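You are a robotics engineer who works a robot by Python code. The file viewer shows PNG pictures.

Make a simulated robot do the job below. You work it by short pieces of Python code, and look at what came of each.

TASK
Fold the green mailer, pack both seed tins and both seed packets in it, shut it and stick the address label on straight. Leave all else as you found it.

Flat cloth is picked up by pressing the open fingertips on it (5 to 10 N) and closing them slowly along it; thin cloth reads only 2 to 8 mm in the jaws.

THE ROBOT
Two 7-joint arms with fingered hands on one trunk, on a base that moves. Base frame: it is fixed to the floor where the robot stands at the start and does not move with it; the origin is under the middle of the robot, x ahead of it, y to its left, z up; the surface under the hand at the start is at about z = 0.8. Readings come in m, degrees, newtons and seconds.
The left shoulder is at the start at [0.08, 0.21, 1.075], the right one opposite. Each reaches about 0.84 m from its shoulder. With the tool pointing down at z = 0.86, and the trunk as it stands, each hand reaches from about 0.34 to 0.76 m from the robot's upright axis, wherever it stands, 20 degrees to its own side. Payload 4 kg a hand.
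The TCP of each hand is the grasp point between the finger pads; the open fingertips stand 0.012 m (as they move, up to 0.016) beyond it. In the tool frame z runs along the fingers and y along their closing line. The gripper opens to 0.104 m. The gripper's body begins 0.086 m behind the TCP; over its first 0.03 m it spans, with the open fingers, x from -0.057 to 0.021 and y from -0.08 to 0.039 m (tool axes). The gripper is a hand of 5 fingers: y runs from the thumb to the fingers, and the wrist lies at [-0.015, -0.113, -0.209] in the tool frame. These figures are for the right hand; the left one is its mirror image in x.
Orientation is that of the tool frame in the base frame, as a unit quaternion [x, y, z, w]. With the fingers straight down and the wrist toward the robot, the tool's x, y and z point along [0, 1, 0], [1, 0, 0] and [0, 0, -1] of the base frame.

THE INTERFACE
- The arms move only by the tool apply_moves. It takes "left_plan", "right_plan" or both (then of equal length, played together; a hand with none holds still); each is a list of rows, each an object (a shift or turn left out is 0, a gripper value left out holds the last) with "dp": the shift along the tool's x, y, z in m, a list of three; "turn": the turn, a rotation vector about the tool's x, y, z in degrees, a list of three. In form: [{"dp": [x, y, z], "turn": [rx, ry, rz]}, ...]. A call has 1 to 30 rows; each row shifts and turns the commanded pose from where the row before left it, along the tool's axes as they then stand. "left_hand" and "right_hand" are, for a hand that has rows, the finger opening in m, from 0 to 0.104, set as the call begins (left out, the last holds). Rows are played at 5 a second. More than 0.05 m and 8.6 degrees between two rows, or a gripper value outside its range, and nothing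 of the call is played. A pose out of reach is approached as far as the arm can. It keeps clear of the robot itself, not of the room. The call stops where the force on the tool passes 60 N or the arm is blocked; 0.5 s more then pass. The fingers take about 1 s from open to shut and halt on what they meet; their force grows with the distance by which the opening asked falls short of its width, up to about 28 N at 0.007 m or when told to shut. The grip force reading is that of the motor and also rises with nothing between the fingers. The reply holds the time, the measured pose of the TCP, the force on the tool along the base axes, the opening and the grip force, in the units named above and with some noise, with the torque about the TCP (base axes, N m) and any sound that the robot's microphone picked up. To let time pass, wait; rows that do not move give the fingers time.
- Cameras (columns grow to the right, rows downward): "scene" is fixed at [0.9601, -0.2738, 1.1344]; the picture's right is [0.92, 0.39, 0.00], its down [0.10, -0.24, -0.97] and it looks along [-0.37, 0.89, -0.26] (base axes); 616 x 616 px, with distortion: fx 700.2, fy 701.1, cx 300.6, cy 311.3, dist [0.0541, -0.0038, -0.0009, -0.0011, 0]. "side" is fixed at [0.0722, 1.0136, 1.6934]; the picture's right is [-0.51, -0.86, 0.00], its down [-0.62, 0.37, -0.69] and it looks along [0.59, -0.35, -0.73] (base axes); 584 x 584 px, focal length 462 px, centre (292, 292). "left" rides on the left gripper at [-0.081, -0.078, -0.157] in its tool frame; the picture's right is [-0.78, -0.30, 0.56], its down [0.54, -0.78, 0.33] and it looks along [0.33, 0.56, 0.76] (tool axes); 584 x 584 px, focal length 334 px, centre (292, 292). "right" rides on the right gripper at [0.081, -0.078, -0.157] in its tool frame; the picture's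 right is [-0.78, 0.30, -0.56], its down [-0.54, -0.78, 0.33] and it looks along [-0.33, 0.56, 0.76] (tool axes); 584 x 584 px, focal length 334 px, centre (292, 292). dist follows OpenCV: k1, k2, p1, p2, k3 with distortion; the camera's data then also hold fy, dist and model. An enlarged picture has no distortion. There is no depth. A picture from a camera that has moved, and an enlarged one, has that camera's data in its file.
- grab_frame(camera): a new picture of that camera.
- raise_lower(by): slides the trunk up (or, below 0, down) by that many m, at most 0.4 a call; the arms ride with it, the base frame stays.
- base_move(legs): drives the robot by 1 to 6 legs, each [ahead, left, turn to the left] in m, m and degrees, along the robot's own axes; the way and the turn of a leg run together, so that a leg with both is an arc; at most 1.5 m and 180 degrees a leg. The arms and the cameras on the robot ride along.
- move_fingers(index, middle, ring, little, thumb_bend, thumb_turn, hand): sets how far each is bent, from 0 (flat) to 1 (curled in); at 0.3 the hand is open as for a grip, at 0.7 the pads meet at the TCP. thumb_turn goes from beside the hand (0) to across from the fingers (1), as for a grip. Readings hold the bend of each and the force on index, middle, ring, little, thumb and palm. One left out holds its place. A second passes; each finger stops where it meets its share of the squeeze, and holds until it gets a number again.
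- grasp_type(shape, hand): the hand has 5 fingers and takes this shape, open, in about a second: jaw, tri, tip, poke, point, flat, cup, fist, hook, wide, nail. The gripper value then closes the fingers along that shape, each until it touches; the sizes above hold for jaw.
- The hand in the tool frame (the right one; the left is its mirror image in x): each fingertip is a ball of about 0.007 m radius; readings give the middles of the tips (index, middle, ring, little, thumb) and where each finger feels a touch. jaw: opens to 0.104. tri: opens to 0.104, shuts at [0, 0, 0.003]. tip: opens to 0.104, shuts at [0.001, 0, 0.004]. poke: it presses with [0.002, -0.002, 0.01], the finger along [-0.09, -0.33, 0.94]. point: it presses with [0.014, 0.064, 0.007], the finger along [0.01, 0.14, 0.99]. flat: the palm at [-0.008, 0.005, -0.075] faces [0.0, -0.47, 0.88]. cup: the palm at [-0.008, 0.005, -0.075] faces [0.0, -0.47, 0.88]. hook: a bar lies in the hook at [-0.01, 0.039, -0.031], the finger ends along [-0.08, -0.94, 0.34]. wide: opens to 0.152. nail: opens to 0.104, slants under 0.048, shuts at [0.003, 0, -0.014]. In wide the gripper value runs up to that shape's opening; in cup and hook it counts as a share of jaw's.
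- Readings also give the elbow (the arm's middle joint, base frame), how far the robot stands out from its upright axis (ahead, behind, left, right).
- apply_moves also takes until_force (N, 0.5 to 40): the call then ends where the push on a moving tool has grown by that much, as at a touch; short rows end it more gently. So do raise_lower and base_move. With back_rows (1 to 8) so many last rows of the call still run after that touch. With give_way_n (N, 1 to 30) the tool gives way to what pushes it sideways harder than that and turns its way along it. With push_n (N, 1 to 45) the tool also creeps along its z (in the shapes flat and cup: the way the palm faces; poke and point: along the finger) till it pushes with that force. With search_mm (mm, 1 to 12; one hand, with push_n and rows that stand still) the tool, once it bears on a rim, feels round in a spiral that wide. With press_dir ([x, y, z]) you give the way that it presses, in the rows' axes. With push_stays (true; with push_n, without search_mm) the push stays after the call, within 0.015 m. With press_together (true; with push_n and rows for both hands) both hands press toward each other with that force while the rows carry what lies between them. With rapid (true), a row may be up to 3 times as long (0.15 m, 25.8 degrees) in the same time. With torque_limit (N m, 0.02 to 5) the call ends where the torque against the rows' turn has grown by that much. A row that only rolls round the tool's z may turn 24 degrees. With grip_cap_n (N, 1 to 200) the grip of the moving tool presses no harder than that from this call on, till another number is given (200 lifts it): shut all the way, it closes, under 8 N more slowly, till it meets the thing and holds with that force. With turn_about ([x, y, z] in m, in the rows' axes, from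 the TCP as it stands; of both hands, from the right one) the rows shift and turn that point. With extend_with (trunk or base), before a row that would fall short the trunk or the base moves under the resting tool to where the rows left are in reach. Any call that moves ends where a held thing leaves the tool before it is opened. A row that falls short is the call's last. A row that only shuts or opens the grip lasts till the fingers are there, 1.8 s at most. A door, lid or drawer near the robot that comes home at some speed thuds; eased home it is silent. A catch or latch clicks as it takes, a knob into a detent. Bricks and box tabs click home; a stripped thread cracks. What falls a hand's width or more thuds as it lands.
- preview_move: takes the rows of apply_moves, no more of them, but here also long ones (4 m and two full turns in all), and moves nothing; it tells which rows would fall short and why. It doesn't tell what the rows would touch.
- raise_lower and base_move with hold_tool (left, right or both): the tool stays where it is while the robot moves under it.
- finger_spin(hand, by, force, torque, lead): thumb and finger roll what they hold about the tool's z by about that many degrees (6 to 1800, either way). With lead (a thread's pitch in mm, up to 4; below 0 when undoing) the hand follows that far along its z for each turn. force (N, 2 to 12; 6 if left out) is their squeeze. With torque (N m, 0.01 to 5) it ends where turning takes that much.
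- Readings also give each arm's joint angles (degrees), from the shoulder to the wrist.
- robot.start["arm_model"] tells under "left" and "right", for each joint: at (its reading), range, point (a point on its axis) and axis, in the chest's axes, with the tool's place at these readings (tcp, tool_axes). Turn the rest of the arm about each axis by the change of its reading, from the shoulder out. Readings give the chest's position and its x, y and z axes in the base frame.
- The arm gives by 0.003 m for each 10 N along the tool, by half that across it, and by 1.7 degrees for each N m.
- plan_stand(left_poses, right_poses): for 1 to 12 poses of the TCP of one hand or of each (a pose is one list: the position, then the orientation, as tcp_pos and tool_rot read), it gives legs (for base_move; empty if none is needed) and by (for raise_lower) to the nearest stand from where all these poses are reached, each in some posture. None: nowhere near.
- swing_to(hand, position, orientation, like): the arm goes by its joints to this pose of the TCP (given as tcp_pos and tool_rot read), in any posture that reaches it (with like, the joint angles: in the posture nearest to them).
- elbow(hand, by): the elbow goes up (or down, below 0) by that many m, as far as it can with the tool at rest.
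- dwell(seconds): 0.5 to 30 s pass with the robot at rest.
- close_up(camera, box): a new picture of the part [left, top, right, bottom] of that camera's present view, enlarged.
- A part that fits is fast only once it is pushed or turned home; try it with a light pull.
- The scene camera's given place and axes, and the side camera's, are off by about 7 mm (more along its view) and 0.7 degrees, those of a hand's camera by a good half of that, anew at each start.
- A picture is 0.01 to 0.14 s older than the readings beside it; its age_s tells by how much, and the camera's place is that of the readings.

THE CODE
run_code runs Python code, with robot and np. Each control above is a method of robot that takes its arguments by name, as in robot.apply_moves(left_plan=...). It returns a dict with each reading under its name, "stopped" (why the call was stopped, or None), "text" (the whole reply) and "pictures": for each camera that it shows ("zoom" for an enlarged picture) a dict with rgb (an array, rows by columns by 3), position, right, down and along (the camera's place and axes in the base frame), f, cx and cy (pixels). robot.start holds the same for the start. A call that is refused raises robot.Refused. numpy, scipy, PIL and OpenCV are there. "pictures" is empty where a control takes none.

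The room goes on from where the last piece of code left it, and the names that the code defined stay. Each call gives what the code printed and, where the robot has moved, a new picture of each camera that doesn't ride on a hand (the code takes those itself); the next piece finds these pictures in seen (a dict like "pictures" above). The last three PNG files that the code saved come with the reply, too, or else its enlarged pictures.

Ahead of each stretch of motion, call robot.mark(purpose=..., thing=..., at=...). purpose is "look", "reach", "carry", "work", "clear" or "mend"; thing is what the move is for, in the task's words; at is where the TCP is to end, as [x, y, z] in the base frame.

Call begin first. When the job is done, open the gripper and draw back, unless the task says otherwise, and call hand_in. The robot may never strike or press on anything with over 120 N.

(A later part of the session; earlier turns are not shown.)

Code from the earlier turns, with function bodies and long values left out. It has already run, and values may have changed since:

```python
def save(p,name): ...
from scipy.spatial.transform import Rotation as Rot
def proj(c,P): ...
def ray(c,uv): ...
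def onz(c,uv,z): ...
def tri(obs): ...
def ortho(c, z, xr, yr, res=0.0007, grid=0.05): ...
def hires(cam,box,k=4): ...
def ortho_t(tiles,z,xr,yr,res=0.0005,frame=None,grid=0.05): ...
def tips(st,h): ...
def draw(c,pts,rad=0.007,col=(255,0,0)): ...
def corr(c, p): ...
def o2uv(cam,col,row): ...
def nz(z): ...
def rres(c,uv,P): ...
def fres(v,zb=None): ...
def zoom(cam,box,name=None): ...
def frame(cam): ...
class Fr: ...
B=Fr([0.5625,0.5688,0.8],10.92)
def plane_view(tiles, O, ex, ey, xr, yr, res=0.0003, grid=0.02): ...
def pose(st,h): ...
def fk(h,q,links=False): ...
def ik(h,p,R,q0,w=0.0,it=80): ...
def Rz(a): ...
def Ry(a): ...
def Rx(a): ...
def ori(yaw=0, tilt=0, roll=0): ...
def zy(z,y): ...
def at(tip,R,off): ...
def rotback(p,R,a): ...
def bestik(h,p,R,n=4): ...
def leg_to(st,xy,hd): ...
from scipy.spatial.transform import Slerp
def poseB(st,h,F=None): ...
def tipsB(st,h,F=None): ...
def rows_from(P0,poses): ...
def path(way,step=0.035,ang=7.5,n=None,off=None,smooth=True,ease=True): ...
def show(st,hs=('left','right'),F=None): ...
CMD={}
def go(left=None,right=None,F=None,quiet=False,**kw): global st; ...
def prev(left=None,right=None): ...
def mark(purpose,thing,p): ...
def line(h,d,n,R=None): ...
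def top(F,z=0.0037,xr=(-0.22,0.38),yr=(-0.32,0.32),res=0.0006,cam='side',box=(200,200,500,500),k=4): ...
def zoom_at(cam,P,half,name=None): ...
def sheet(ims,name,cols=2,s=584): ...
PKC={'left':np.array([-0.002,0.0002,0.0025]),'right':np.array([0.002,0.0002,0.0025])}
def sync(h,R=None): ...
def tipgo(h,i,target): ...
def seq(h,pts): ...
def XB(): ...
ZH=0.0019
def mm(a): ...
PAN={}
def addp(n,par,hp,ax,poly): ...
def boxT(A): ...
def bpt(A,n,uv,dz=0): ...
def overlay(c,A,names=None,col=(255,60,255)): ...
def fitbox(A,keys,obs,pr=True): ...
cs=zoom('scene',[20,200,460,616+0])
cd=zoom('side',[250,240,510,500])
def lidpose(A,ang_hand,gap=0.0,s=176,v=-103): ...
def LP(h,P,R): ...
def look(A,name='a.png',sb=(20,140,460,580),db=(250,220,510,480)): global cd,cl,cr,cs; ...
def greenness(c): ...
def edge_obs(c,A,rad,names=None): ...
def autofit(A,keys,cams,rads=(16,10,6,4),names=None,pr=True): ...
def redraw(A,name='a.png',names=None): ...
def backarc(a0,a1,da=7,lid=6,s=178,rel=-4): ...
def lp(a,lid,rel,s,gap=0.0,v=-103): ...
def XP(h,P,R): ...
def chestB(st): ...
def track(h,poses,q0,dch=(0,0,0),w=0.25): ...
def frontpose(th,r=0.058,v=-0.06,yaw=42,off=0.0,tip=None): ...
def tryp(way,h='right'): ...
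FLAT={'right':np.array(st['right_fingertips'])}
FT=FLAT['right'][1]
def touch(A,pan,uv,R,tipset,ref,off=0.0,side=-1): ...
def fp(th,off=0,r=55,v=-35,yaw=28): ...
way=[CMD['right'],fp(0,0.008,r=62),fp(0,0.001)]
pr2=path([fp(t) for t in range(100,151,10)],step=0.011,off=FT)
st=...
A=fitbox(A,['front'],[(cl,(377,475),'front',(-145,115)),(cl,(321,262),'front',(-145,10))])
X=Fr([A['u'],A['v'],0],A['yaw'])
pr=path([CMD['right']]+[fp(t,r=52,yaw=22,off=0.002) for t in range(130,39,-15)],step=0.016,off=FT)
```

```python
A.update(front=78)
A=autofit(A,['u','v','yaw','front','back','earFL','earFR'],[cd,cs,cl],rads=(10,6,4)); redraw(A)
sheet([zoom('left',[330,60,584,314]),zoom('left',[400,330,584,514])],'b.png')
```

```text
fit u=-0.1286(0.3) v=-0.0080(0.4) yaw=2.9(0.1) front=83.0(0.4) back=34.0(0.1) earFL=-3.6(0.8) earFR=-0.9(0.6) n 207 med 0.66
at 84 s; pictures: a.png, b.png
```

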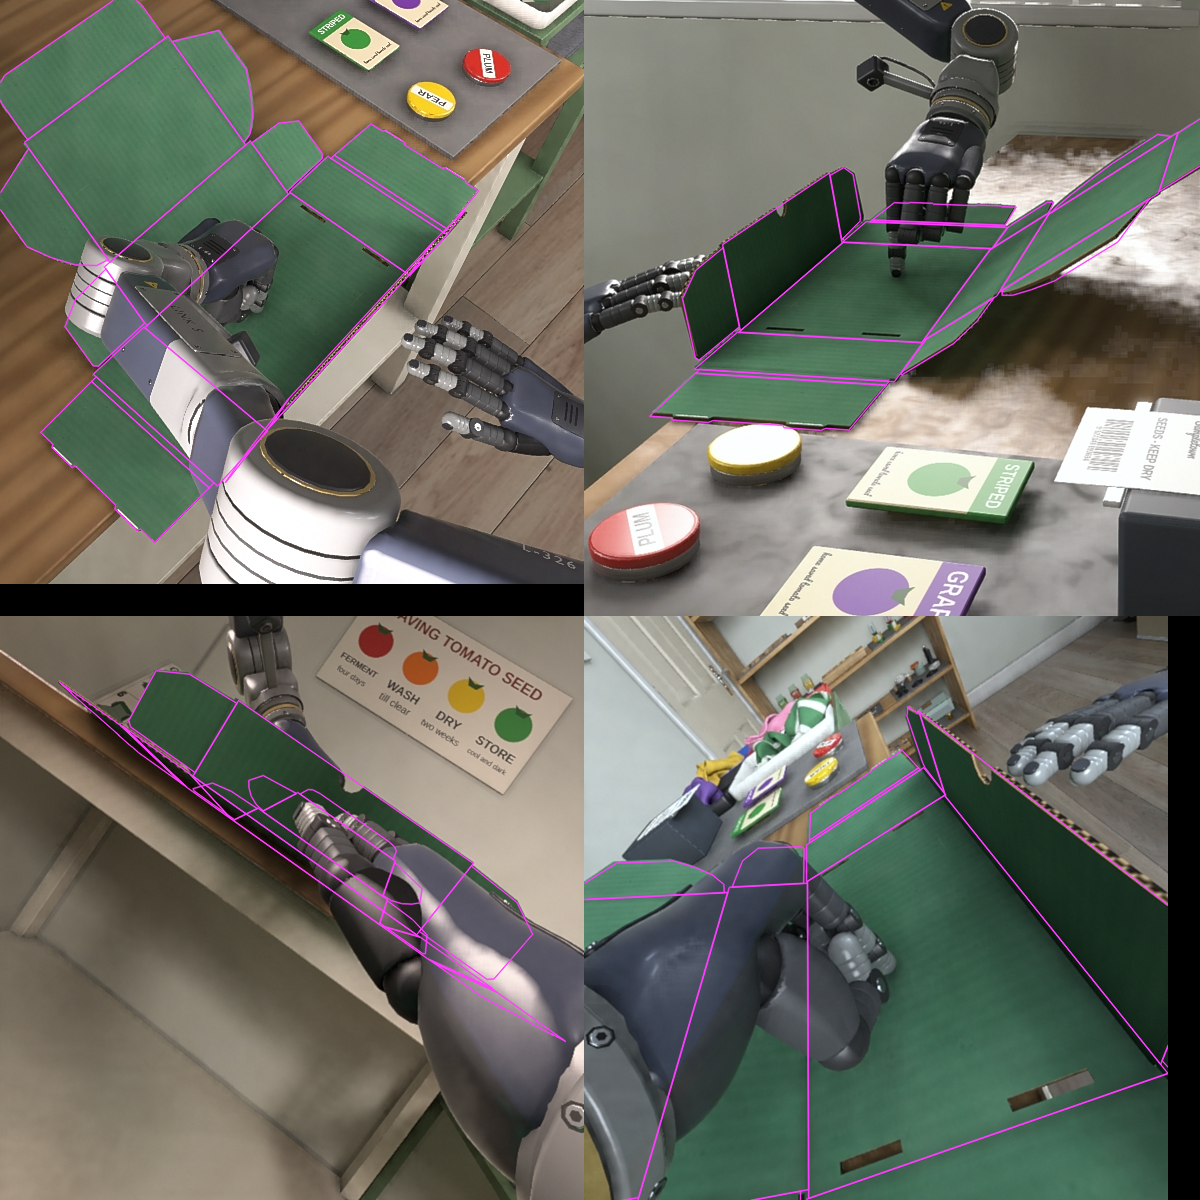

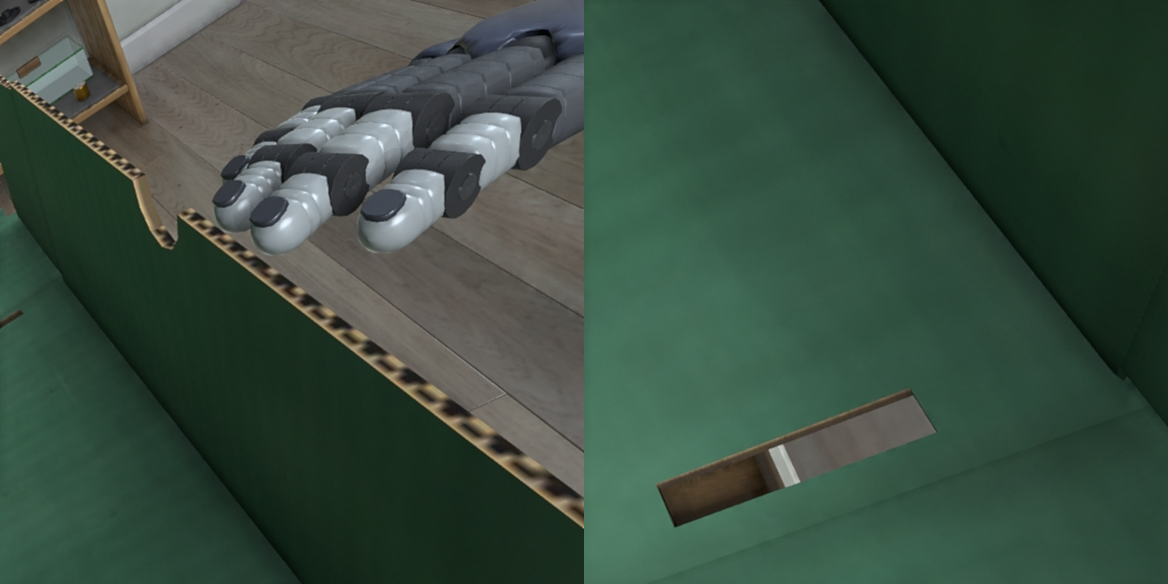

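```python
A.update(earFL=0,earFR=0,lid=0.5,dustR=0); X=Fr([A['u'],A['v'],0],A['yaw'])
def axis_ori(d,palm,h='right'):
    """tool orientation whose straight fingers point along d with the palm facing 'palm'"""
    d=np.array(d,float); d/=np.linalg.norm(d); n=np.array(palm,float); n-=d*(n@d); n/=np.linalg.norm(n)
    dt=np.array([0,0.79,0.613]); nt=np.array([0,-0.613,0.79])
    return np.stack([np.cross(d,n),d,n],1)@np.linalg.inv(np.stack([np.cross(dt,nt),dt,nt],1)/np.linalg.norm(dt))
def orth(R): U,_,V=np.linalg.svd(R); return U@V
def bp(th,cross,v,s=232,off=0.0,lid=3,rel=0):
    A2=dict(A,back=th,lid=lid); Rl=boxT(A2)['lid'][0]; n=Rl[:,2]; ev=Rl[:,1]
    d=ev*np.cos(np.radians(cross))-n*np.sin(np.radians(cross))
    palm=Rot.from_rotvec(-ev*np.radians(rel)).as_matrix()@n
    R=orth(axis_ori(d,palm))
    extra=max(0,(v+169)/1000)*np.tan(np.radians(max(cross,0)))
    return touch(A2,'lid',(s,v),R,FLAT['right'][:4],1,off+extra)
BK=[bp(34,30,-190,off=0.02,lid=0),bp(34,30,-138,off=0.006,lid=0),bp(50,24,-135),bp(65,12,-120),bp(80,-3,-80),bp(92,-9,-45),bp(105,-11,-30,lid=6),bp(122,-12,-30,lid=8,rel=-10),bp(140,-14,-30,lid=9,rel=-20)]
WR=np.array([-0.015,-0.113,-0.209])
for p,R in BK: print(p,X.inv(p+R@FT),p+R@WR)
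for dch in (0.08,0.105,0.13):
    o=track('right',[BK[0]]*3+BK,[27,50,-30,50,75,-90,70],(dch,0,0))[3:]
    print(dch,[ (round(x[1],3),round(x[2])) for x in o],o[-1][0].round(0),o[-1][3])
```

```text
[ 0.0649 -0.2097  0.143 ] [ 0.2334 -0.19    0.0488] [ 0.0502 -0.4469  0.1559]
[ 0.0645 -0.1576  0.1398] [ 0.2356 -0.138   0.0455] [ 0.0497 -0.3949  0.1526]
[ 0.0099 -0.1684  0.1715] [ 0.2063 -0.135   0.1005] [ 0.0124 -0.4062  0.16  ]
[-0.0374 -0.1767  0.1811] [ 0.166  -0.12    0.1355] [ 0.0139 -0.4069  0.1491]
[-0.087  -0.1618  0.1774] [ 0.1093 -0.08    0.1571] [ 0.0282 -0.3683  0.1498]
[-0.1186 -0.1361  0.1657] [ 0.0734 -0.045   0.1608] [ 0.021  -0.329   0.1624]
[-0.1555 -0.1254  0.1419] [ 0.033  -0.03    0.1554] [-0.0138 -0.3135  0.1769]
[-0.1944 -0.1278  0.1183] [-0.0084 -0.03    0.1385] [-0.0612 -0.3148  0.1811]
[-0.2276 -0.1302  0.0849] [-0.0445 -0.03    0.1103] [-0.1081 -0.3148  0.1761]
0.08 [(0.206, 0), (0.149, 0), (0.0, 10), (0.0, 3), (0.047, 0), (0.029, 0), (0.0, 4), (0.0, 13), (0.0, 20)] [ 49.  50. -73.  73. 116. -95. -34.] [-0.3878 -0.4238  0.1545]
0.105 [(0.113, 0), (0.029, 0), (0.0, 14), (0.0, 5), (0.015, 0), (0.0, 0), (0.0, 8), (0.0, 15), (0.0, 22)] [ 54.  48. -78.  80. 116. -93. -33.] [-0.3836 -0.4333  0.1503]
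0.13 [(0.0, 7), (0.0, 20), (0.0, 17), (0.0, 9), (0.0, 1), (0.0, 4), (0.0, 11), (0.0, 17), (0.0, 23)] [ 60.  47. -82.  86. 116. -92. -32.] [-0.3799 -0.4405  0.1463]
at 84 s; pictures: none, as the robot has not moved
```

```python
def bp(th,cross,v,s=236,off=0.0,lid=3,rel=0,slope=0):
    A2=dict(A,back=th,lid=lid); Rl=boxT(A2)['lid'][0]; n=Rl[:,2]; ev=Rl[:,1]; es=Rl[:,0]
    d=(ev*np.cos(np.radians(slope))+es*np.sin(np.radians(slope)))*np.cos(np.radians(cross))-n*np.sin(np.radians(cross))
    palm=Rot.from_rotvec(-ev*np.radians(rel)).as_matrix()@n
    R=orth(axis_ori(d,palm))
    extra=max(0,(v+169)/1000)*np.tan(np.radians(max(cross-6,0)))
    return touch(A2,'lid',(s,v),R,FLAT['right'][:4],1,off+extra)
def mkBK(): return [bp(34,32,-192,off=0.02,lid=0,slope=12),bp(34,32,-138,off=0.006,lid=0,slope=12),bp(50,27,-135,slope=10),bp(65,20,-128,slope=6),bp(80,13,-115),bp(95,8,-102,lid=6),bp(110,6,-100,lid=7,rel=-5),bp(125,5,-100,lid=8,rel=-12),bp(140,4,-100,lid=9,rel=-20)]
BK=mkBK()
for p,R in BK: print(p,X.inv(p+R@FT),p+R@WR)
for dch in ((0.08,0,0),(0.10,0,0),(0.10,-0.03,0)):
    o=track('right',[BK[0]]*3+BK,[27,50,-30,50,75,-90,70],dch)[3:]
    print(dch,[ (round(x[1],3),round(x[2])) for x in o],o[-1][0].round(0),o[-1][3])
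```

```text
[ 0.0651 -0.2099  0.1429] [ 0.2372 -0.192   0.0503] [ 0.0052 -0.4402  0.1353]
[ 0.063  -0.1559  0.1419] [ 0.2379 -0.138   0.0493] [ 0.0031 -0.3862  0.1343]
[ 0.0075 -0.1646  0.1721] [ 0.2082 -0.135   0.104 ] [-0.0248 -0.3976  0.1353]
[-0.0399 -0.1721  0.1817] [ 0.1714 -0.128   0.1377] [-0.0281 -0.406   0.1391]
[-0.0879 -0.1726  0.1816] [ 0.1257 -0.115   0.1591] [-0.0336 -0.4035  0.1615]
[-0.14   -0.1704  0.1599] [ 0.0714 -0.102   0.1665] [-0.062  -0.3953  0.1578]
[-0.1785 -0.1736  0.1365] [ 0.0276 -0.1     0.16  ] [-0.0932 -0.3956  0.1481]
[-0.2096 -0.177   0.1084] [-0.0097 -0.1     0.145 ] [-0.1224 -0.3973  0.1319]
[-0.235  -0.18    0.0749] [-0.0424 -0.1     0.1217] [-0.1478 -0.3987  0.1106]
(0.08, 0, 0) [(0.042, 0), (0.0, 15), (0.0, 21), (0.0, 13), (0.0, 9), (0.0, 10), (0.0, 11), (0.0, 13), (0.0, 14)] [  61.   41.  -72.   69.  121. -101.  -45.] [-0.4478 -0.4185  0.1207]
(0.1, 0, 0) [(0.0, 15), (0.0, 28), (0.0, 23), (0.0, 15), (0.0, 11), (0.0, 11), (0.0, 13), (0.0, 14), (0.0, 15)] [  67.   39.  -76.   73.  121. -100.  -44.] [-0.4476 -0.4219  0.1177]
(0.1, -0.03, 0) [(0.0, 23), (0.0, 32), (0.0, 27), (0.0, 18), (0.0, 14), (0.0, 14), (0.0, 15), (0.0, 16), (0.0, 17)] [ 65.  36. -74.  76. 118. -98. -42.] [-0.4464 -0.4355  0.1063]
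at 84 s; pictures: none, as the robot has not moved
```

```python
RH=Rz(A['yaw'])@ori(-45,20)
p,R=CMD['left']
wl=[(p,R),(p+[0,0.003,0.03],R),LP('left',[0.03,0.14,0.045],Rz(A['yaw'])@ori(-60,19)),LP('left',[0.045,0.213,0.03],RH)]
p,R=CMD['right']
pre=(BK[0][0]+[-0.10,-0.05,0.06],BK[0][1])
Rm=orth(axis_ori([0.6,0.75,-0.1],[-0.75,0.6,-0.1]))
wr=[(p,R),(np.array([-0.33,-0.17,0.04]),Slerp([0,1],Rot.from_matrix([R,Rm]))(0.45).as_matrix()),(np.array([-0.24,-0.22,0.17]),Rm),pre]
pr=path(wr,off=FT*0.5,ang=8); pl=path(wl,n=10,off=PKC['left']); pl+= [pl[-1]]*(len(pr)-len(pl))
print(len(pr)); print(np.array([np.r_[X.inv(p+R@FT),X.inv(p+R@FLAT['right'][4]),X.inv(p+R@FLAT['right'][3])] for p,R in pr]).round(3))
prev(pl,pr)
```

```text
21
[[-0.122 -0.054  0.036 -0.192 -0.027  0.018 -0.135 -0.106  0.02 ]
 [-0.124 -0.084  0.051 -0.196 -0.059  0.041 -0.136 -0.135  0.031]
 [-0.124 -0.112  0.065 -0.197 -0.089  0.063 -0.136 -0.161  0.042]
 [-0.123 -0.135  0.077 -0.196 -0.116  0.085 -0.135 -0.183  0.051]
 [-0.121 -0.154  0.089 -0.194 -0.138  0.105 -0.134 -0.2    0.06 ]
 [-0.118 -0.167  0.1   -0.19  -0.156  0.124 -0.132 -0.212  0.069]
 [-0.111 -0.177  0.113 -0.181 -0.171  0.143 -0.126 -0.219  0.079]
 [-0.098 -0.185  0.127 -0.165 -0.185  0.164 -0.115 -0.225  0.091]
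 [-0.081 -0.192  0.14  -0.144 -0.198  0.183 -0.1   -0.229  0.102]
 [-0.062 -0.198  0.152 -0.121 -0.21   0.199 -0.083 -0.232  0.113]
 [-0.041 -0.202  0.159 -0.095 -0.221  0.211 -0.065 -0.234  0.119]
 [-0.022 -0.206  0.161 -0.07  -0.231  0.215 -0.048 -0.235  0.121]
 [-0.005 -0.21   0.156 -0.047 -0.24   0.213 -0.034 -0.237  0.117]
 [ 0.013 -0.216  0.15  -0.022 -0.248  0.21  -0.022 -0.24   0.113]
 [ 0.03  -0.22   0.143  0.003 -0.256  0.206 -0.008 -0.243  0.11 ]
 [ 0.048 -0.225  0.137  0.028 -0.263  0.2    0.006 -0.246  0.107]
 [ 0.067 -0.228  0.131  0.054 -0.27   0.194  0.021 -0.248  0.105]
 [ 0.086 -0.231  0.125  0.081 -0.276  0.187  0.037 -0.25   0.104]
 [ 0.106 -0.234  0.119  0.108 -0.282  0.179  0.055 -0.251  0.103]
 [ 0.126 -0.236  0.113  0.135 -0.287  0.169  0.073 -0.253  0.103]
 [ 0.135 -0.237  0.11   0.147 -0.289  0.165  0.082 -0.253  0.102]]
right hand would fall short: row 14, 15, 16, 17, 18, 19, 20, 21 (row 14: joint 2, 7 at its end (1 is at the shoulder); short by 0.021 m and 7.0 degrees; another posture of the arm reaches the last pose; with extend_with the robot looks for a place from which the rows are in reach)
at 84 s; pictures: scene, side
```

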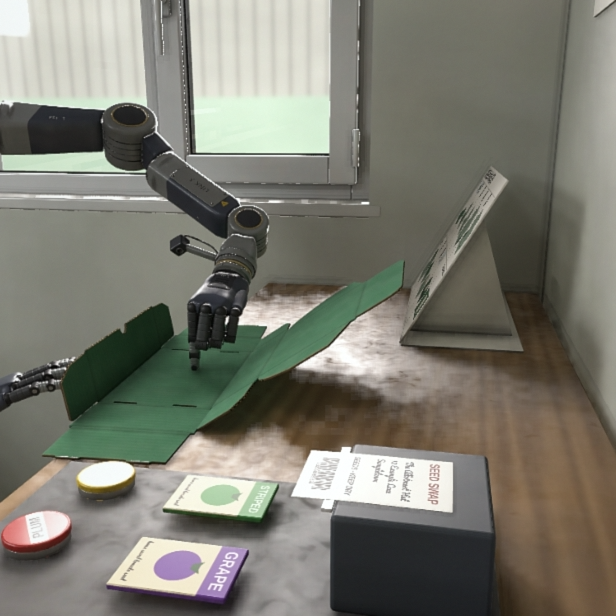

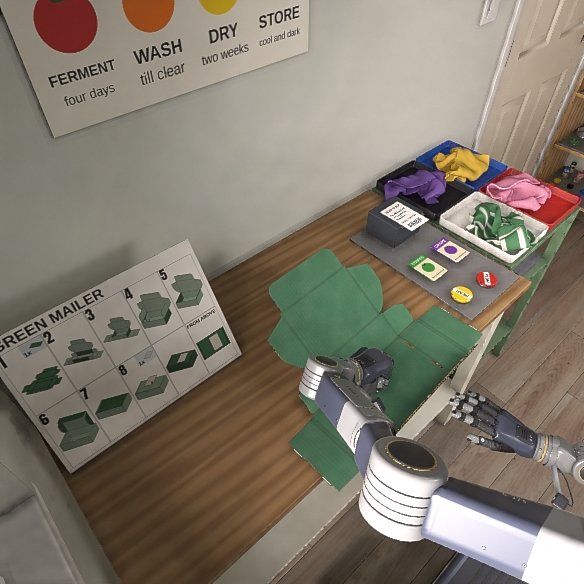

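```python
p,R=CMD['right']
def wp(W,R): return (np.array(W)-R@WR,R)
print('wrist now',p+R@WR,'end',pre[0]+pre[1]@WR)
Ra=orth(axis_ori([0.9,0.3,0],[0,0.3,-1])); Rb=orth(axis_ori([0.8,0.55,-0.1],[-0.5,0.8,-0.3])); Rc=orth(axis_ori([0.95,0.25,0.1],[-0.25,0.95,0]))
back=(p+[-0.02,-0.03,0.01],R)
c={'a':[back,wp([-0.5,-0.3,0.1],R),wp([-0.36,-0.33,0.14],Ra),wp([-0.22,-0.42,0.18],Rb),pre],
 'b':[back,wp([-0.5,-0.32,0.08],Ra),wp([-0.35,-0.3,0.12],Rc),wp([-0.2,-0.38,0.17],Rb),pre],
 'c':[back,wp([-0.48,-0.3,0.12],R),wp([-0.25,-0.38,0.2],R),wp([-0.15,-0.45,0.2],Rb),pre],
 'd':[back,wp([-0.48,-0.27,0.1],Ra),wp([-0.3,-0.25,0.16],Ra),wp([-0.18,-0.35,0.19],Rc),pre],
 'e':[back,wp([-0.46,-0.36,0.08],Rb),wp([-0.32,-0.38,0.12],Rb),pre]}
for k,w in c.items(): print(k,tryp(w)[:200])
```

```text
wrist now [-0.503  -0.1718 -0.0283] end [-0.0948 -0.4902  0.1953]
a right hand would fall short: row 4, 5 (row 4: joint 1 at its end (1 is at the shoulder); short by 0.035 m and 16.0 degrees; another posture of the arm reaches the last pose; with extend_with the robot
b right hand would fall short: row 4, 5 (row 4: joint 1 at its end (1 is at the shoulder); short by 0.057 m and 17.0 degrees; another posture of the arm reaches the last pose; with extend_with the robot
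c right hand would fall short: row 5 (row 5: joint 5, 7 at its end (1 is at the shoulder); short by 0.034 m and 56.0 degrees; another posture of the arm reaches the last pose; with extend_with the robot
d every row is in reach
e right hand would fall short: row 4 (row 4: joint 1, 7 at its end (1 is at the shoulder); short by 0.168 m and 55.0 degrees; another posture of the arm reaches the last pose; with extend_with the robot
at 84 s; pictures: scene, side
```

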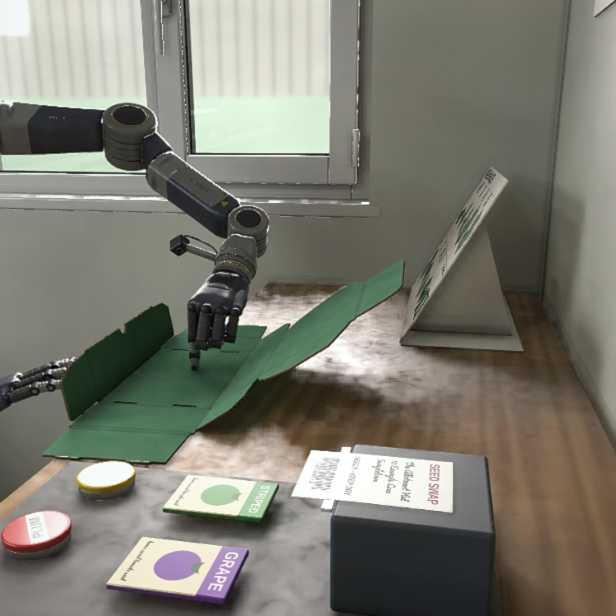

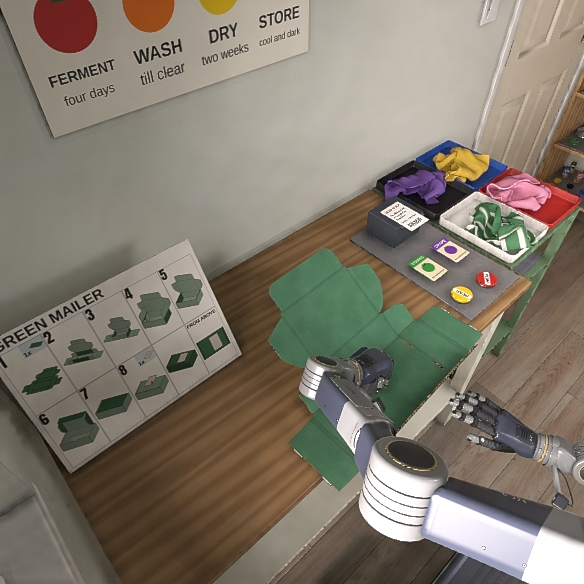

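```python
MCP=np.array([[0.010,0.030,-0.078],[-0.011,0.032,-0.080],[-0.031,0.026,-0.078],[-0.048,0.014,-0.080]])
THB=np.array([0.0,-0.028,-0.095])
def chain(a,b,r0,r1,n): return [np.r_[np.array(a)*(1-s)+np.array(b)*s,r0*(1-s)+r1*s] for s in np.linspace(0,1,n)]
def hand_spheres(tp,h='right'):
    """tp: fingertips in the tool frame of hand h"""
    m=np.array([1,1,1.]) if h=='right' else np.array([-1,1,1.]); tp=np.array(tp)*m; S=[]; lab=[]
    def add(l,name): S.extend(l); lab.extend([name]*len(l))
    for i,(L1,L2) in enumerate(((0.048,0.040),(0.050,0.046),(0.050,0.046),(0.0445,0.036))):
        a,b=MCP[i],tp[i]; d=np.linalg.norm(b-a); u=(b-a)/d
        L2e=L2 if d>0.06 else L2*0.8
        x=min((d*d+L1*L1-L2e*L2e)/(2*d),L1); hh=np.sqrt(max(L1*L1-x*x,0)); nb=np.array([0,u[2],-u[1]]); nb/=np.linalg.norm(nb)
        pip=a+u*x+nb*hh
        add(chain(a,pip,0.011,0.009,5),'prox%d'%i)
        if d<0.06:
            dip=(pip+b)/2+np.array([0,-0.008,0.012]); add(chain(pip,dip,0.009,0.008,3)+chain(dip,b,0.008,0.007,3),'dist%d'%i)
        else: add(chain(pip,b,0.009,0.007,6)[:-1],'dist%d'%i); add([np.r_[b,0.007]],'tip%d'%i)
    b=tp[4]; d=np.linalg.norm(b-THB); u=(b-THB)/d; nb=np.array([0,-u[2],u[1]]); mid=THB+u*d*0.55+nb*np.sqrt(max(0.052**2-(d/2)**2,0))*0.8
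    add(chain(THB,mid,0.018,0.011,5)+chain(mid,b,0.010,0.007,6)[:-1],'thumb'); add([np.r_[b,0.007]],'tip4')
    FLG=np.array([-0.015,-0.060,-0.138])
    for i in range(4): add(chain(MCP[i],FLG+[0.012-0.008*i,0.012,0.014],0.013,0.022,6),'palm')
    add(chain(FLG,WR,0.040,0.048,4),'wrist'); add([np.array([0.081,-0.078,-0.157,0.02]),np.array([0.05,-0.085,-0.165,0.01])],'cam')
    S=np.array(S); S[:,:3]*=m; return S,lab
def poly_dist(Pl,Q):
    """points in panel coordinates (n,3) against flat polygon Q -> distance to the sheet's surface"""
    q=Q[:,:2]; e=np.roll(q,-1,0)-q; w=Pl[:,None,:2]-q[None]; t=np.clip((w*e).sum(-1)/(e*e).sum(-1),0,1)
    d2=np.linalg.norm(w-t[...,None]*e,axis=-1).min(1)
    y0,y1=q[:,1],np.roll(q,-1,0)[:,1]; cond=((y0[None]>Pl[:,1:2])!=(y1[None]>Pl[:,1:2]))
    xi=q[:,0][None]+(Pl[:,1:2]-y0[None])/np.where(e[:,1]==0,1e-9,e[:,1])[None]*e[:,0][None]
    ins=(cond&(Pl[:,0:1]<xi)).sum(1)%2==1; d2[ins]=0
    return np.hypot(d2,np.maximum(np.abs(Pl[:,2]-ZH)-0.0016,0))
OBST={'table':([-0.170,-0.535,-0.04],[0.417,0.9,0]),'mat':([-0.142,-0.51,0],[0.283,-0.292,0.006]),'tins':([-0.12,-0.465,0],[-0.048,-0.305,0.023]),
 'packets':([-0.012,-0.49,0],[0.093,-0.315,0.023]),'printer':([0.128,-0.475,0],[0.27,-0.345,0.085]),'guide':([0.165,0.195,0],[0.36,0.6,0.25])}
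def clearance(pose,SP,A,skip=(),top=3):
    S,lab=SP; p,R=pose; P=S[:,:3]@R.T+p; res=[]; T=boxT(A); lab=np.array(lab)
    ok=~np.isin(lab,list(skip))
    for n in PAN:
        Rn,t=T[n]; d=np.where(ok,poly_dist((P-t)@Rn,PAN[n][3])-S[:,3],9); i=d.argmin(); res.append((d[i],n,lab[i]))
    for n,(lo,hi) in OBST.items():
        d=np.linalg.norm(np.maximum(np.maximum(np.array(lo)-P,P-np.array(hi)),0),axis=1)-S[:,3]; i=d.argmin(); res.append((d[i],n,lab[i]))
    res.sort(); return ['%s-%s %d'%(l,n,round(d*1000)) for d,n,l in res[:top]]
def handgap(pa,SA,pb,SB):
    Pa=SA[0][:,:3]@pa[1].T+pa[0]; Pb=SB[0][:,:3]@pb[1].T+pb[0]
    d=np.linalg.norm(Pa[:,None]-Pb[None],axis=-1)-SA[0][:,3][:,None]-SB[0][:,3][None]; i,j=np.unravel_index(d.argmin(),d.shape); return '%s/%s %d'%(SA[1][i],SB[1][j],round(d[i,j]*1000))
SPF=hand_spheres(FLAT['right']); SPL=hand_spheres(st['left_fingertips'],'left')
wr=[CMD['right'],wp([-0.52,-0.22,0.03],Slerp([0,1],Rot.from_matrix([R,Ra]))(0.5).as_matrix()),wp([-0.47,-0.26,0.11],Ra),wp([-0.3,-0.26,0.165],Ra),wp([-0.18,-0.35,0.19],Rc),pre]
pr=path(wr,off=WR*0.5,ang=8.3,step=0.045); pl=path(wl,n=10,off=PKC['left']); pl+= [pl[-1]]*(len(pr)-len(pl))
print(len(pr))
for a,b in list(zip(pl,pr))[::2]: print(clearance(b,SPF,A,top=2),clearance(a,SPL,A,top=2),handgap(a,SPL,b,SPF))
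prev(pl,pr)
```

```text
28
['tip1-front 41', 'tip2-earFR 53'] ['tip0-base 11', 'tip0-table 15'] dist0/tip1 142
['tip1-earFR 25', 'tip1-front 25'] ['tip0-base 27', 'tip0-table 31'] prox0/tip0 187
['tip3-earFR 33', 'tip0-front 38'] ['tip0-base 32', 'tip0-table 36'] palm/tip0 217
['thumb-earFR 40', 'thumb-front 54'] ['tip0-outL 33', 'tip0-table 37'] palm/tip4 246
['wrist-earFR 57', 'thumb-front 82'] ['tip0-inL 22', 'tip0-strL 22'] palm/tip4 304
['wrist-earFR 81', 'tip2-dustR 97'] ['tip0-inL 18', 'tip0-table 22'] palm/tip4 345
['tip2-dustR 102', 'wrist-earFR 111'] ['tip0-inL 18', 'tip0-table 22'] palm/tip4 386
['tip2-dustR 112', 'wrist-tins 134'] ['tip0-inL 18', 'tip0-table 22'] palm/thumb 423
['tip3-dustR 118', 'wrist-tins 134'] ['tip0-inL 18', 'tip0-table 22'] palm/thumb 449
['tip3-dustR 111', 'dist3-printer 125'] ['tip0-inL 18', 'tip0-table 22'] palm/thumb 467
['tip2-dustR 93', 'prox2-printer 114'] ['tip0-inL 18', 'tip0-table 22'] palm/tip3 460
['tip2-dustR 80', 'prox3-packets 100'] ['tip0-inL 18', 'tip0-table 22'] palm/tip3 450
['tip1-dustR 75', 'prox3-packets 87'] ['tip0-inL 18', 'tip0-table 22'] palm/tip2 440
['prox3-tins 78', 'tip1-dustR 78'] ['tip0-inL 18', 'tip0-table 22'] palm/tip2 433
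every row is in reach
at 84 s; pictures: scene, side
```

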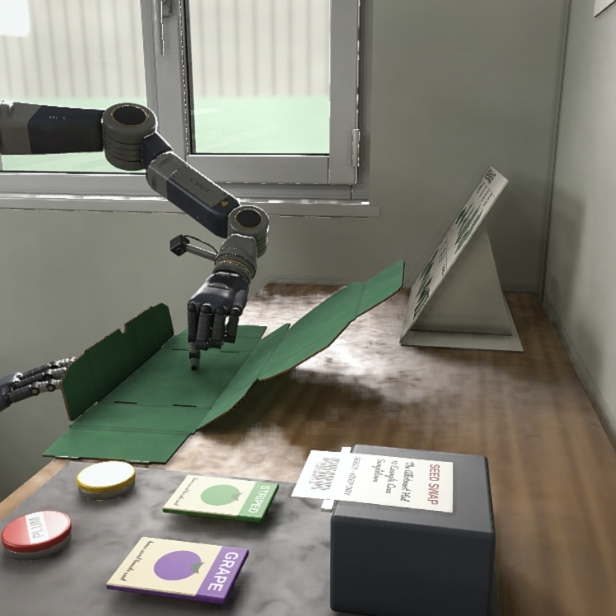

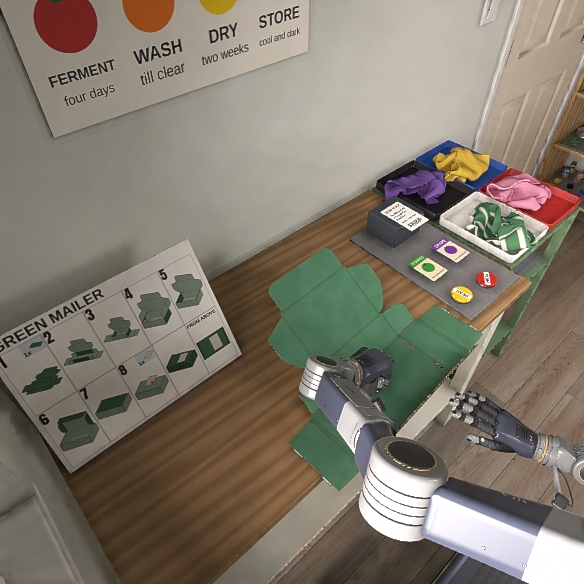

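```python
mark('reach','green mailer',BK[0][0]); go(pl,pr)
if not st['stopped']:
    st=robot.base_move(legs=[[0.10,0,0]],hold_tool='left'); show(st)
    x,y,h=st['robot x, y, heading']; print(B.inv([x,y,0.8]),h-B.deg)
    for h in('left','right'): CMD[h]=poseB(st,h)
    look(None,db=(250,230,510,490),sb=(0,160,440,600)); A=autofit(A,['u','v','yaw','front','back'],[cd,cs],rads=(10,6,4)); redraw(A)
    X=Fr([A['u'],A['v'],0],A['yaw']); BK=mkBK()
    print(tryp(BK))
```

```text
t 91.0 stopped None
  left p [-0.0948  0.2096  0.0316] z [ 0.25 -0.23 -0.94] y [ 0.7  -0.63  0.34] F [-0.1 -0.7  0. ] w 0.0002 ff [0.1, 0.1, 0.0, 0.0, 0.1, 0.0] 
     q [56.2, 88.1, -122.7, 76.2, -1.6, 19.9, 85.1] elb [-0.452  0.44   0.352]
  right p [-0.0356 -0.2603  0.2033] z [-0.08  0.92  0.39] y [ 0.57  0.36 -0.74] F [ 0.1  0.1 -0.1] w 0.0 ff [0.1, 0.0, 0.0, 0.0, 0.0, 0.0] 
     q [18.8, 67.1, 46.3, 21.5, 37.8, -106.1, 46.0] elb [-0.342 -0.312  0.22 ]
  >> ["left joints allow a turn about the tool's z of: [270.0, -200.0]", "right joints allow a turn about the tool's z of: [10.0, -80.0]"]
t 93.7 stopped None
  left p [-0.0951  0.2101  0.0322] z [ 0.26 -0.23 -0.94] y [ 0.7  -0.63  0.34] F [-0.6  0.   0.1] w 0.0002 ff [0.1, 0.0, 0.0, 0.1, 0.0, 0.0] 
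     q [72.6, 88.9, -124.8, 97.6, -4.1, 12.6, 79.0] elb [-0.43   0.47   0.357]
  right p [ 0.0625 -0.2601  0.2039] z [-0.08  0.92  0.39] y [ 0.57  0.36 -0.73] F [-0.5 -0.3 -0.5] w 0.0 ff [0.1, 0.1, 0.0, 0.0, 0.0, 0.0] 
     q [18.9, 67.1, 46.3, 21.3, 37.8, -106.0, 46.0] elb [-0.244 -0.314  0.224]
[-0.5825 -0.0315  0.    ] 0.17999999999999972
fit u=-0.1289(0.3) v=-0.0066(0.4) yaw=2.9(0.1) front=229.9(2.1) back=33.8(0.1) n 136 med 0.68
every row is in reach
at 94 s; pictures: scene, side, a.png
```

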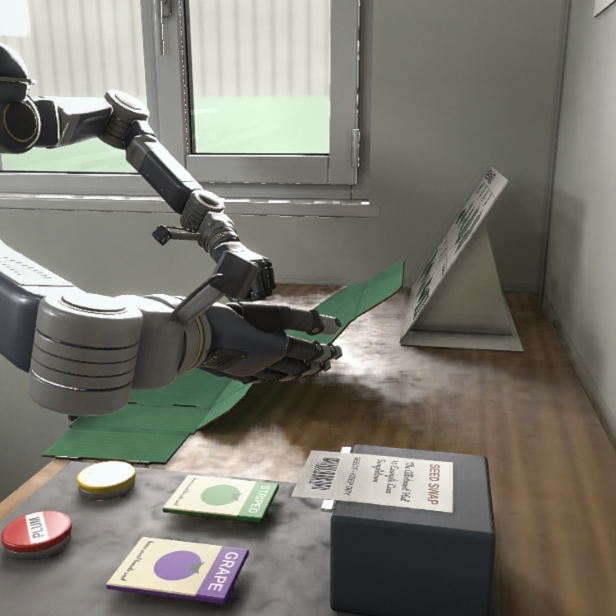

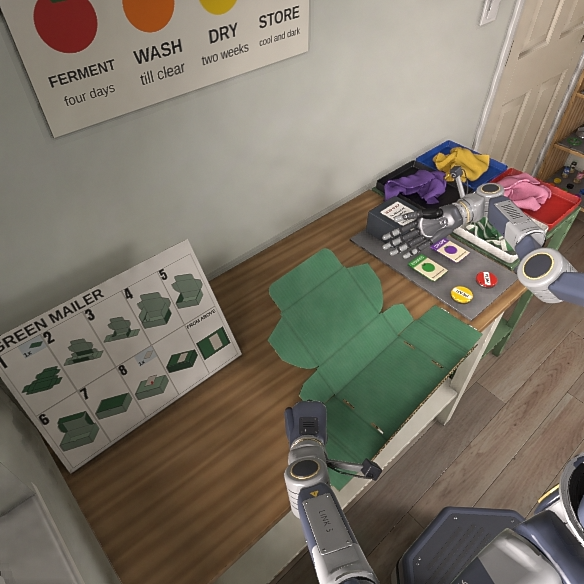

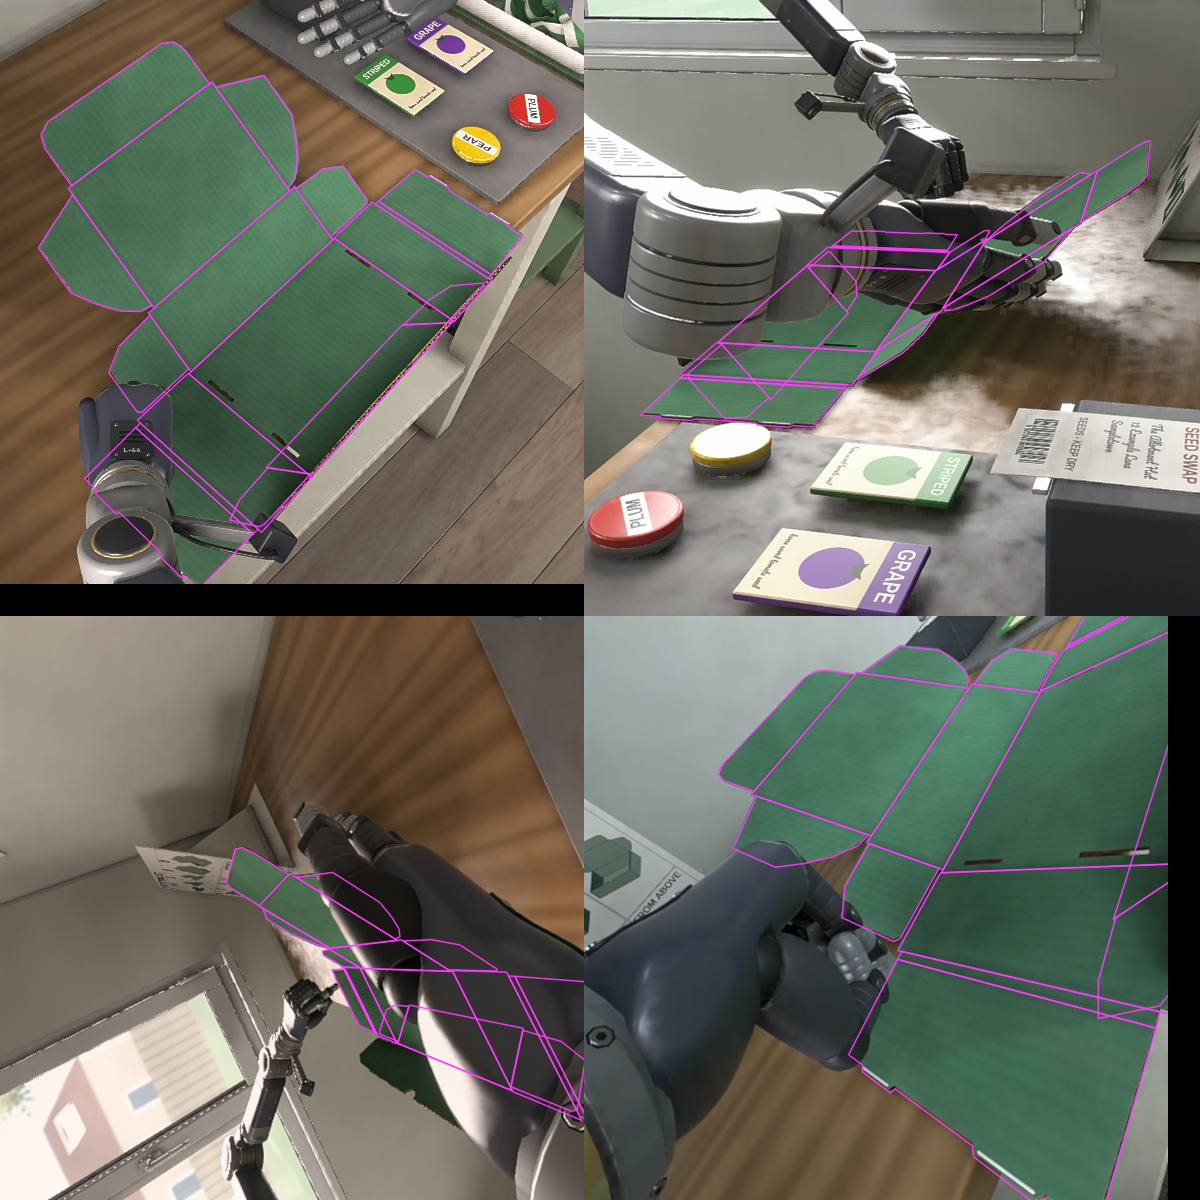

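```python
A['front']=83
_af=autofit
def autofit(A,keys,cams,rads=(16,10,6,4),names=None,pr=True):
    A2=_af(A,keys,cams,rads,names,pr)
    bad=[k for k in keys if k not in('u','v','z') and abs(A2[k]-A.get(k,0))>28]
    if bad:
        print('dropped',bad); return _af(A,[k for k in keys if k not in bad],cams,rads,names,pr)
    return A2
tgt=tipgo('left',0,X([0.045,0.213,0.0107])); hold=(tgt,CMD['left'][1])
for (p,R),th in zip(BK,(34,34,50,65,80,95,110,125,140)):
    A2=dict(A,back=th,lid=0 if th<40 else 3 if th<90 else 8); print(th,clearance((p,R),SPF,A2),clearance(hold,SPL,A2,skip=('tip0','dist0'),top=2))
pr=path([CMD['right'],BK[0],BK[1]],step=0.025,off=FT)
pl=path([CMD['left'],(tgt+[0,0,0.003],hold[1]),(tgt+[0,0,-0.0135],hold[1])],n=len(pr),smooth=False)
mark('reach','green mailer',pr[-1][0]); go(pl,pr); print(X.inv(tipsB(st,'left')[0]),X.inv(tipsB(st,'right')))
```

```text
34 ['tip3-table 35', 'tip2-dustR 43', 'palm-packets 53'] ['tip0-table 3', 'dist1-inL 28']
34 ['dist3-dustR 19', 'tip3-table 34', 'dist3-earBR 45'] ['tip0-table 3', 'dist1-inL 28']
50 ['dist3-dustR 12', 'tip2-lid 40', 'dist3-earBR 44'] ['tip0-table 3', 'dist1-inL 28']
65 ['dist3-dustR 10', 'tip2-lid 32', 'dist3-earBR 45'] ['tip0-table 3', 'dist1-inL 28']
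80 ['tip3-dustR 7', 'tip2-lid 21', 'tip0-tuck 37'] ['tip0-table 3', 'prox1-earBL 21']
95 ['tip3-dustR 4', 'tip2-lid 12', 'tip0-tuck 32'] ['tip0-table 3', 'prox1-earBL 16']
110 ['tip3-dustR 1', 'tip2-lid 9', 'tip0-tuck 31'] ['tip0-table 3', 'prox0-earBL 12']
125 ['tip3-dustR 0', 'tip2-lid 10', 'tip0-tuck 34'] ['tip0-table 3', 'prox0-earBL 12']
140 ['tip3-dustR -1', 'tip2-lid 11', 'tip0-tuck 38'] ['tip0-table 3', 'prox0-earBL 18']
t 96.2 stopped None
  left p [-0.0943  0.2095  0.0115] z [ 0.26 -0.25 -0.93] y [ 0.69 -0.63  0.36] F [-2.6  1.8 27.8] w 0.0002 ff [27.5, 0.0, 0.1, 0.0, 0.0, 0.1] 
     q [72.7, 83.9, -125.1, 94.0, -5.2, 14.0, 76.4] elb [-0.434  0.472  0.332]
  right p [ 0.0629 -0.1551  0.1436] z [-0.08  0.92  0.39] y [ 0.57  0.36 -0.73] F [ 0.5 -0.4 -0.6] w 0.0 ff [0.0, 0.1, 0.0, 0.0, 0.1, 0.0] 
     q [4.0, 57.0, 48.5, 30.6, 41.0, -98.3, 44.0] elb [-0.259 -0.242  0.177]
  >> ["left joints allow a turn about the tool's z of: [280.0, -180.0]", "right joints allow a turn about the tool's z of: [20.0, -70.0]"]
[0.0449 0.2115 0.0093] [[ 0.2504 -0.1515  0.0697]
 [ 0.2392 -0.1389  0.0521]
 [ 0.2153 -0.1406  0.0441]
 [ 0.1854 -0.1551  0.0431]
 [ 0.2499 -0.1912  0.1062]]
at 96 s; pictures: scene, side
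```

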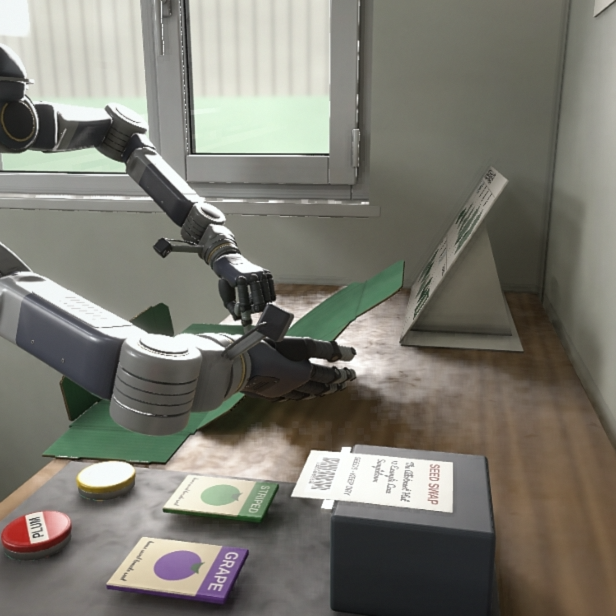

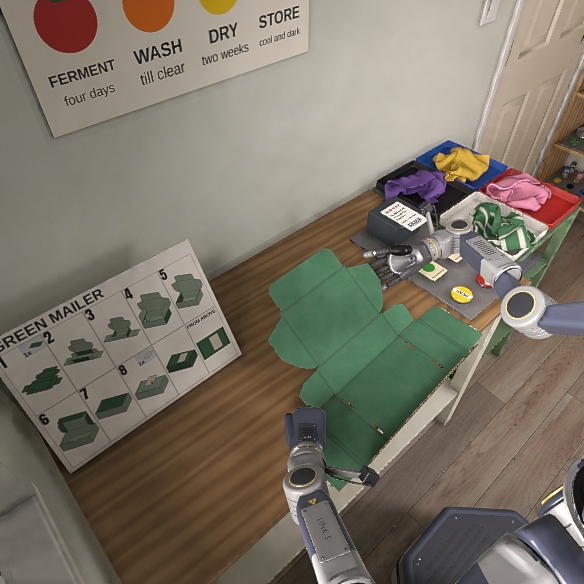

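```python
def mkBK(): return [bp(36,31,-138,s=255,off=0.002,lid=0,slope=12),bp(50,27,-135,s=268,slope=10,lid=2),bp(65,20,-128,s=275,slope=6,lid=4),bp(80,13,-115,s=278,lid=7),bp(95,8,-102,s=278,lid=9),bp(110,6,-100,s=278,lid=10,rel=-4),bp(123,5,-100,s=278,lid=10,rel=-10),bp(136,4,-100,s=278,lid=11,rel=-16)]
BK=mkBK()
for (p,R),th,l in zip(BK,(36,50,65,80,95,110,123,136),(0,2,4,7,9,10,10,11)):
    A2=dict(A,back=th,lid=l); print(th,clearance((p,R),SPF,A2,top=4))
pr=path([CMD['right']]+BK,step=0.024,ang=7,off=FT); print(len(pr))
if prev(right=pr):
    mark('work','green mailer',pr[-1][0]); go(right=pr); show(st,['left'])
    A.update(back=134,lid=10); look(None,db=(250,250,510,510),sb=(0,160,400,560)); A=autofit(A,['u','v','yaw','back','lid'],[cd,cs,cl],rads=(24,16,10,6,4)); redraw(A)
```

```text
36 ['dist3-dustR 13', 'tip2-lid 44', 'tip3-table 53', 'tip0-tuck 56']
50 ['dist3-dustR 10', 'tip2-lid 40', 'tip0-tuck 49', 'dist3-earBR 74']
65 ['dist3-dustR 9', 'tip2-lid 32', 'tip1-tuck 38', 'dist3-earBR 83']
80 ['tip3-dustR 7', 'tip2-lid 21', 'tip0-tuck 25', 'tip3-earBR 88']
95 ['tip3-dustR 2', 'tip2-lid 10', 'tip0-tuck 12', 'tip3-back 85']
110 ['tip3-dustR 0', 'tip2-lid 8', 'tip0-tuck 12', 'tip3-back 85']
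123 ['tip3-dustR 0', 'tip2-lid 10', 'tip0-tuck 18', 'palm-earFR 81']
136 ['tip3-dustR 0', 'tip2-lid 11', 'tip1-tuck 23', 'tip3-earFR 43']
20
every row is in reach
t 101.4 stopped None
  right p [-0.2647 -0.1818  0.0972] z [-0.61  0.64 -0.48] y [0.45 0.77 0.45] F [0.8 0.  1.8] w 0.0 ff [0.1, 0.0, 0.0, 1.1, 0.0, 0.0] 
     q [62.6, 23.8, -49.7, 83.1, 105.1, -115.3, -34.3] elb [-0.467 -0.343  0.073]
  >> ["right joints allow a turn about the tool's z of: [230.0, -60.0]"]
t 101.4 stopped None
  left p [-0.094   0.2103  0.0117] z [ 0.27 -0.24 -0.93] y [ 0.69 -0.63  0.36] F [-0.5  2.8 27.3] w 0.0002 ff [27.2, 0.0, 0.0, 0.1, 0.0, 0.0] 
     q [72.6, 83.9, -125.0, 93.8, -5.2, 13.9, 76.3] elb [-0.433  0.469  0.329]
  >> ["right joints allow a turn about the tool's z of: [230.0, -60.0]"]
fit u=-0.1418(0.2) v=-0.0044(0.3) yaw=-0.8(0.1) back=131.9(0.4) lid=5.1(0.6) n 214 med 0.74
at 101 s; pictures: scene, side, a.png
```

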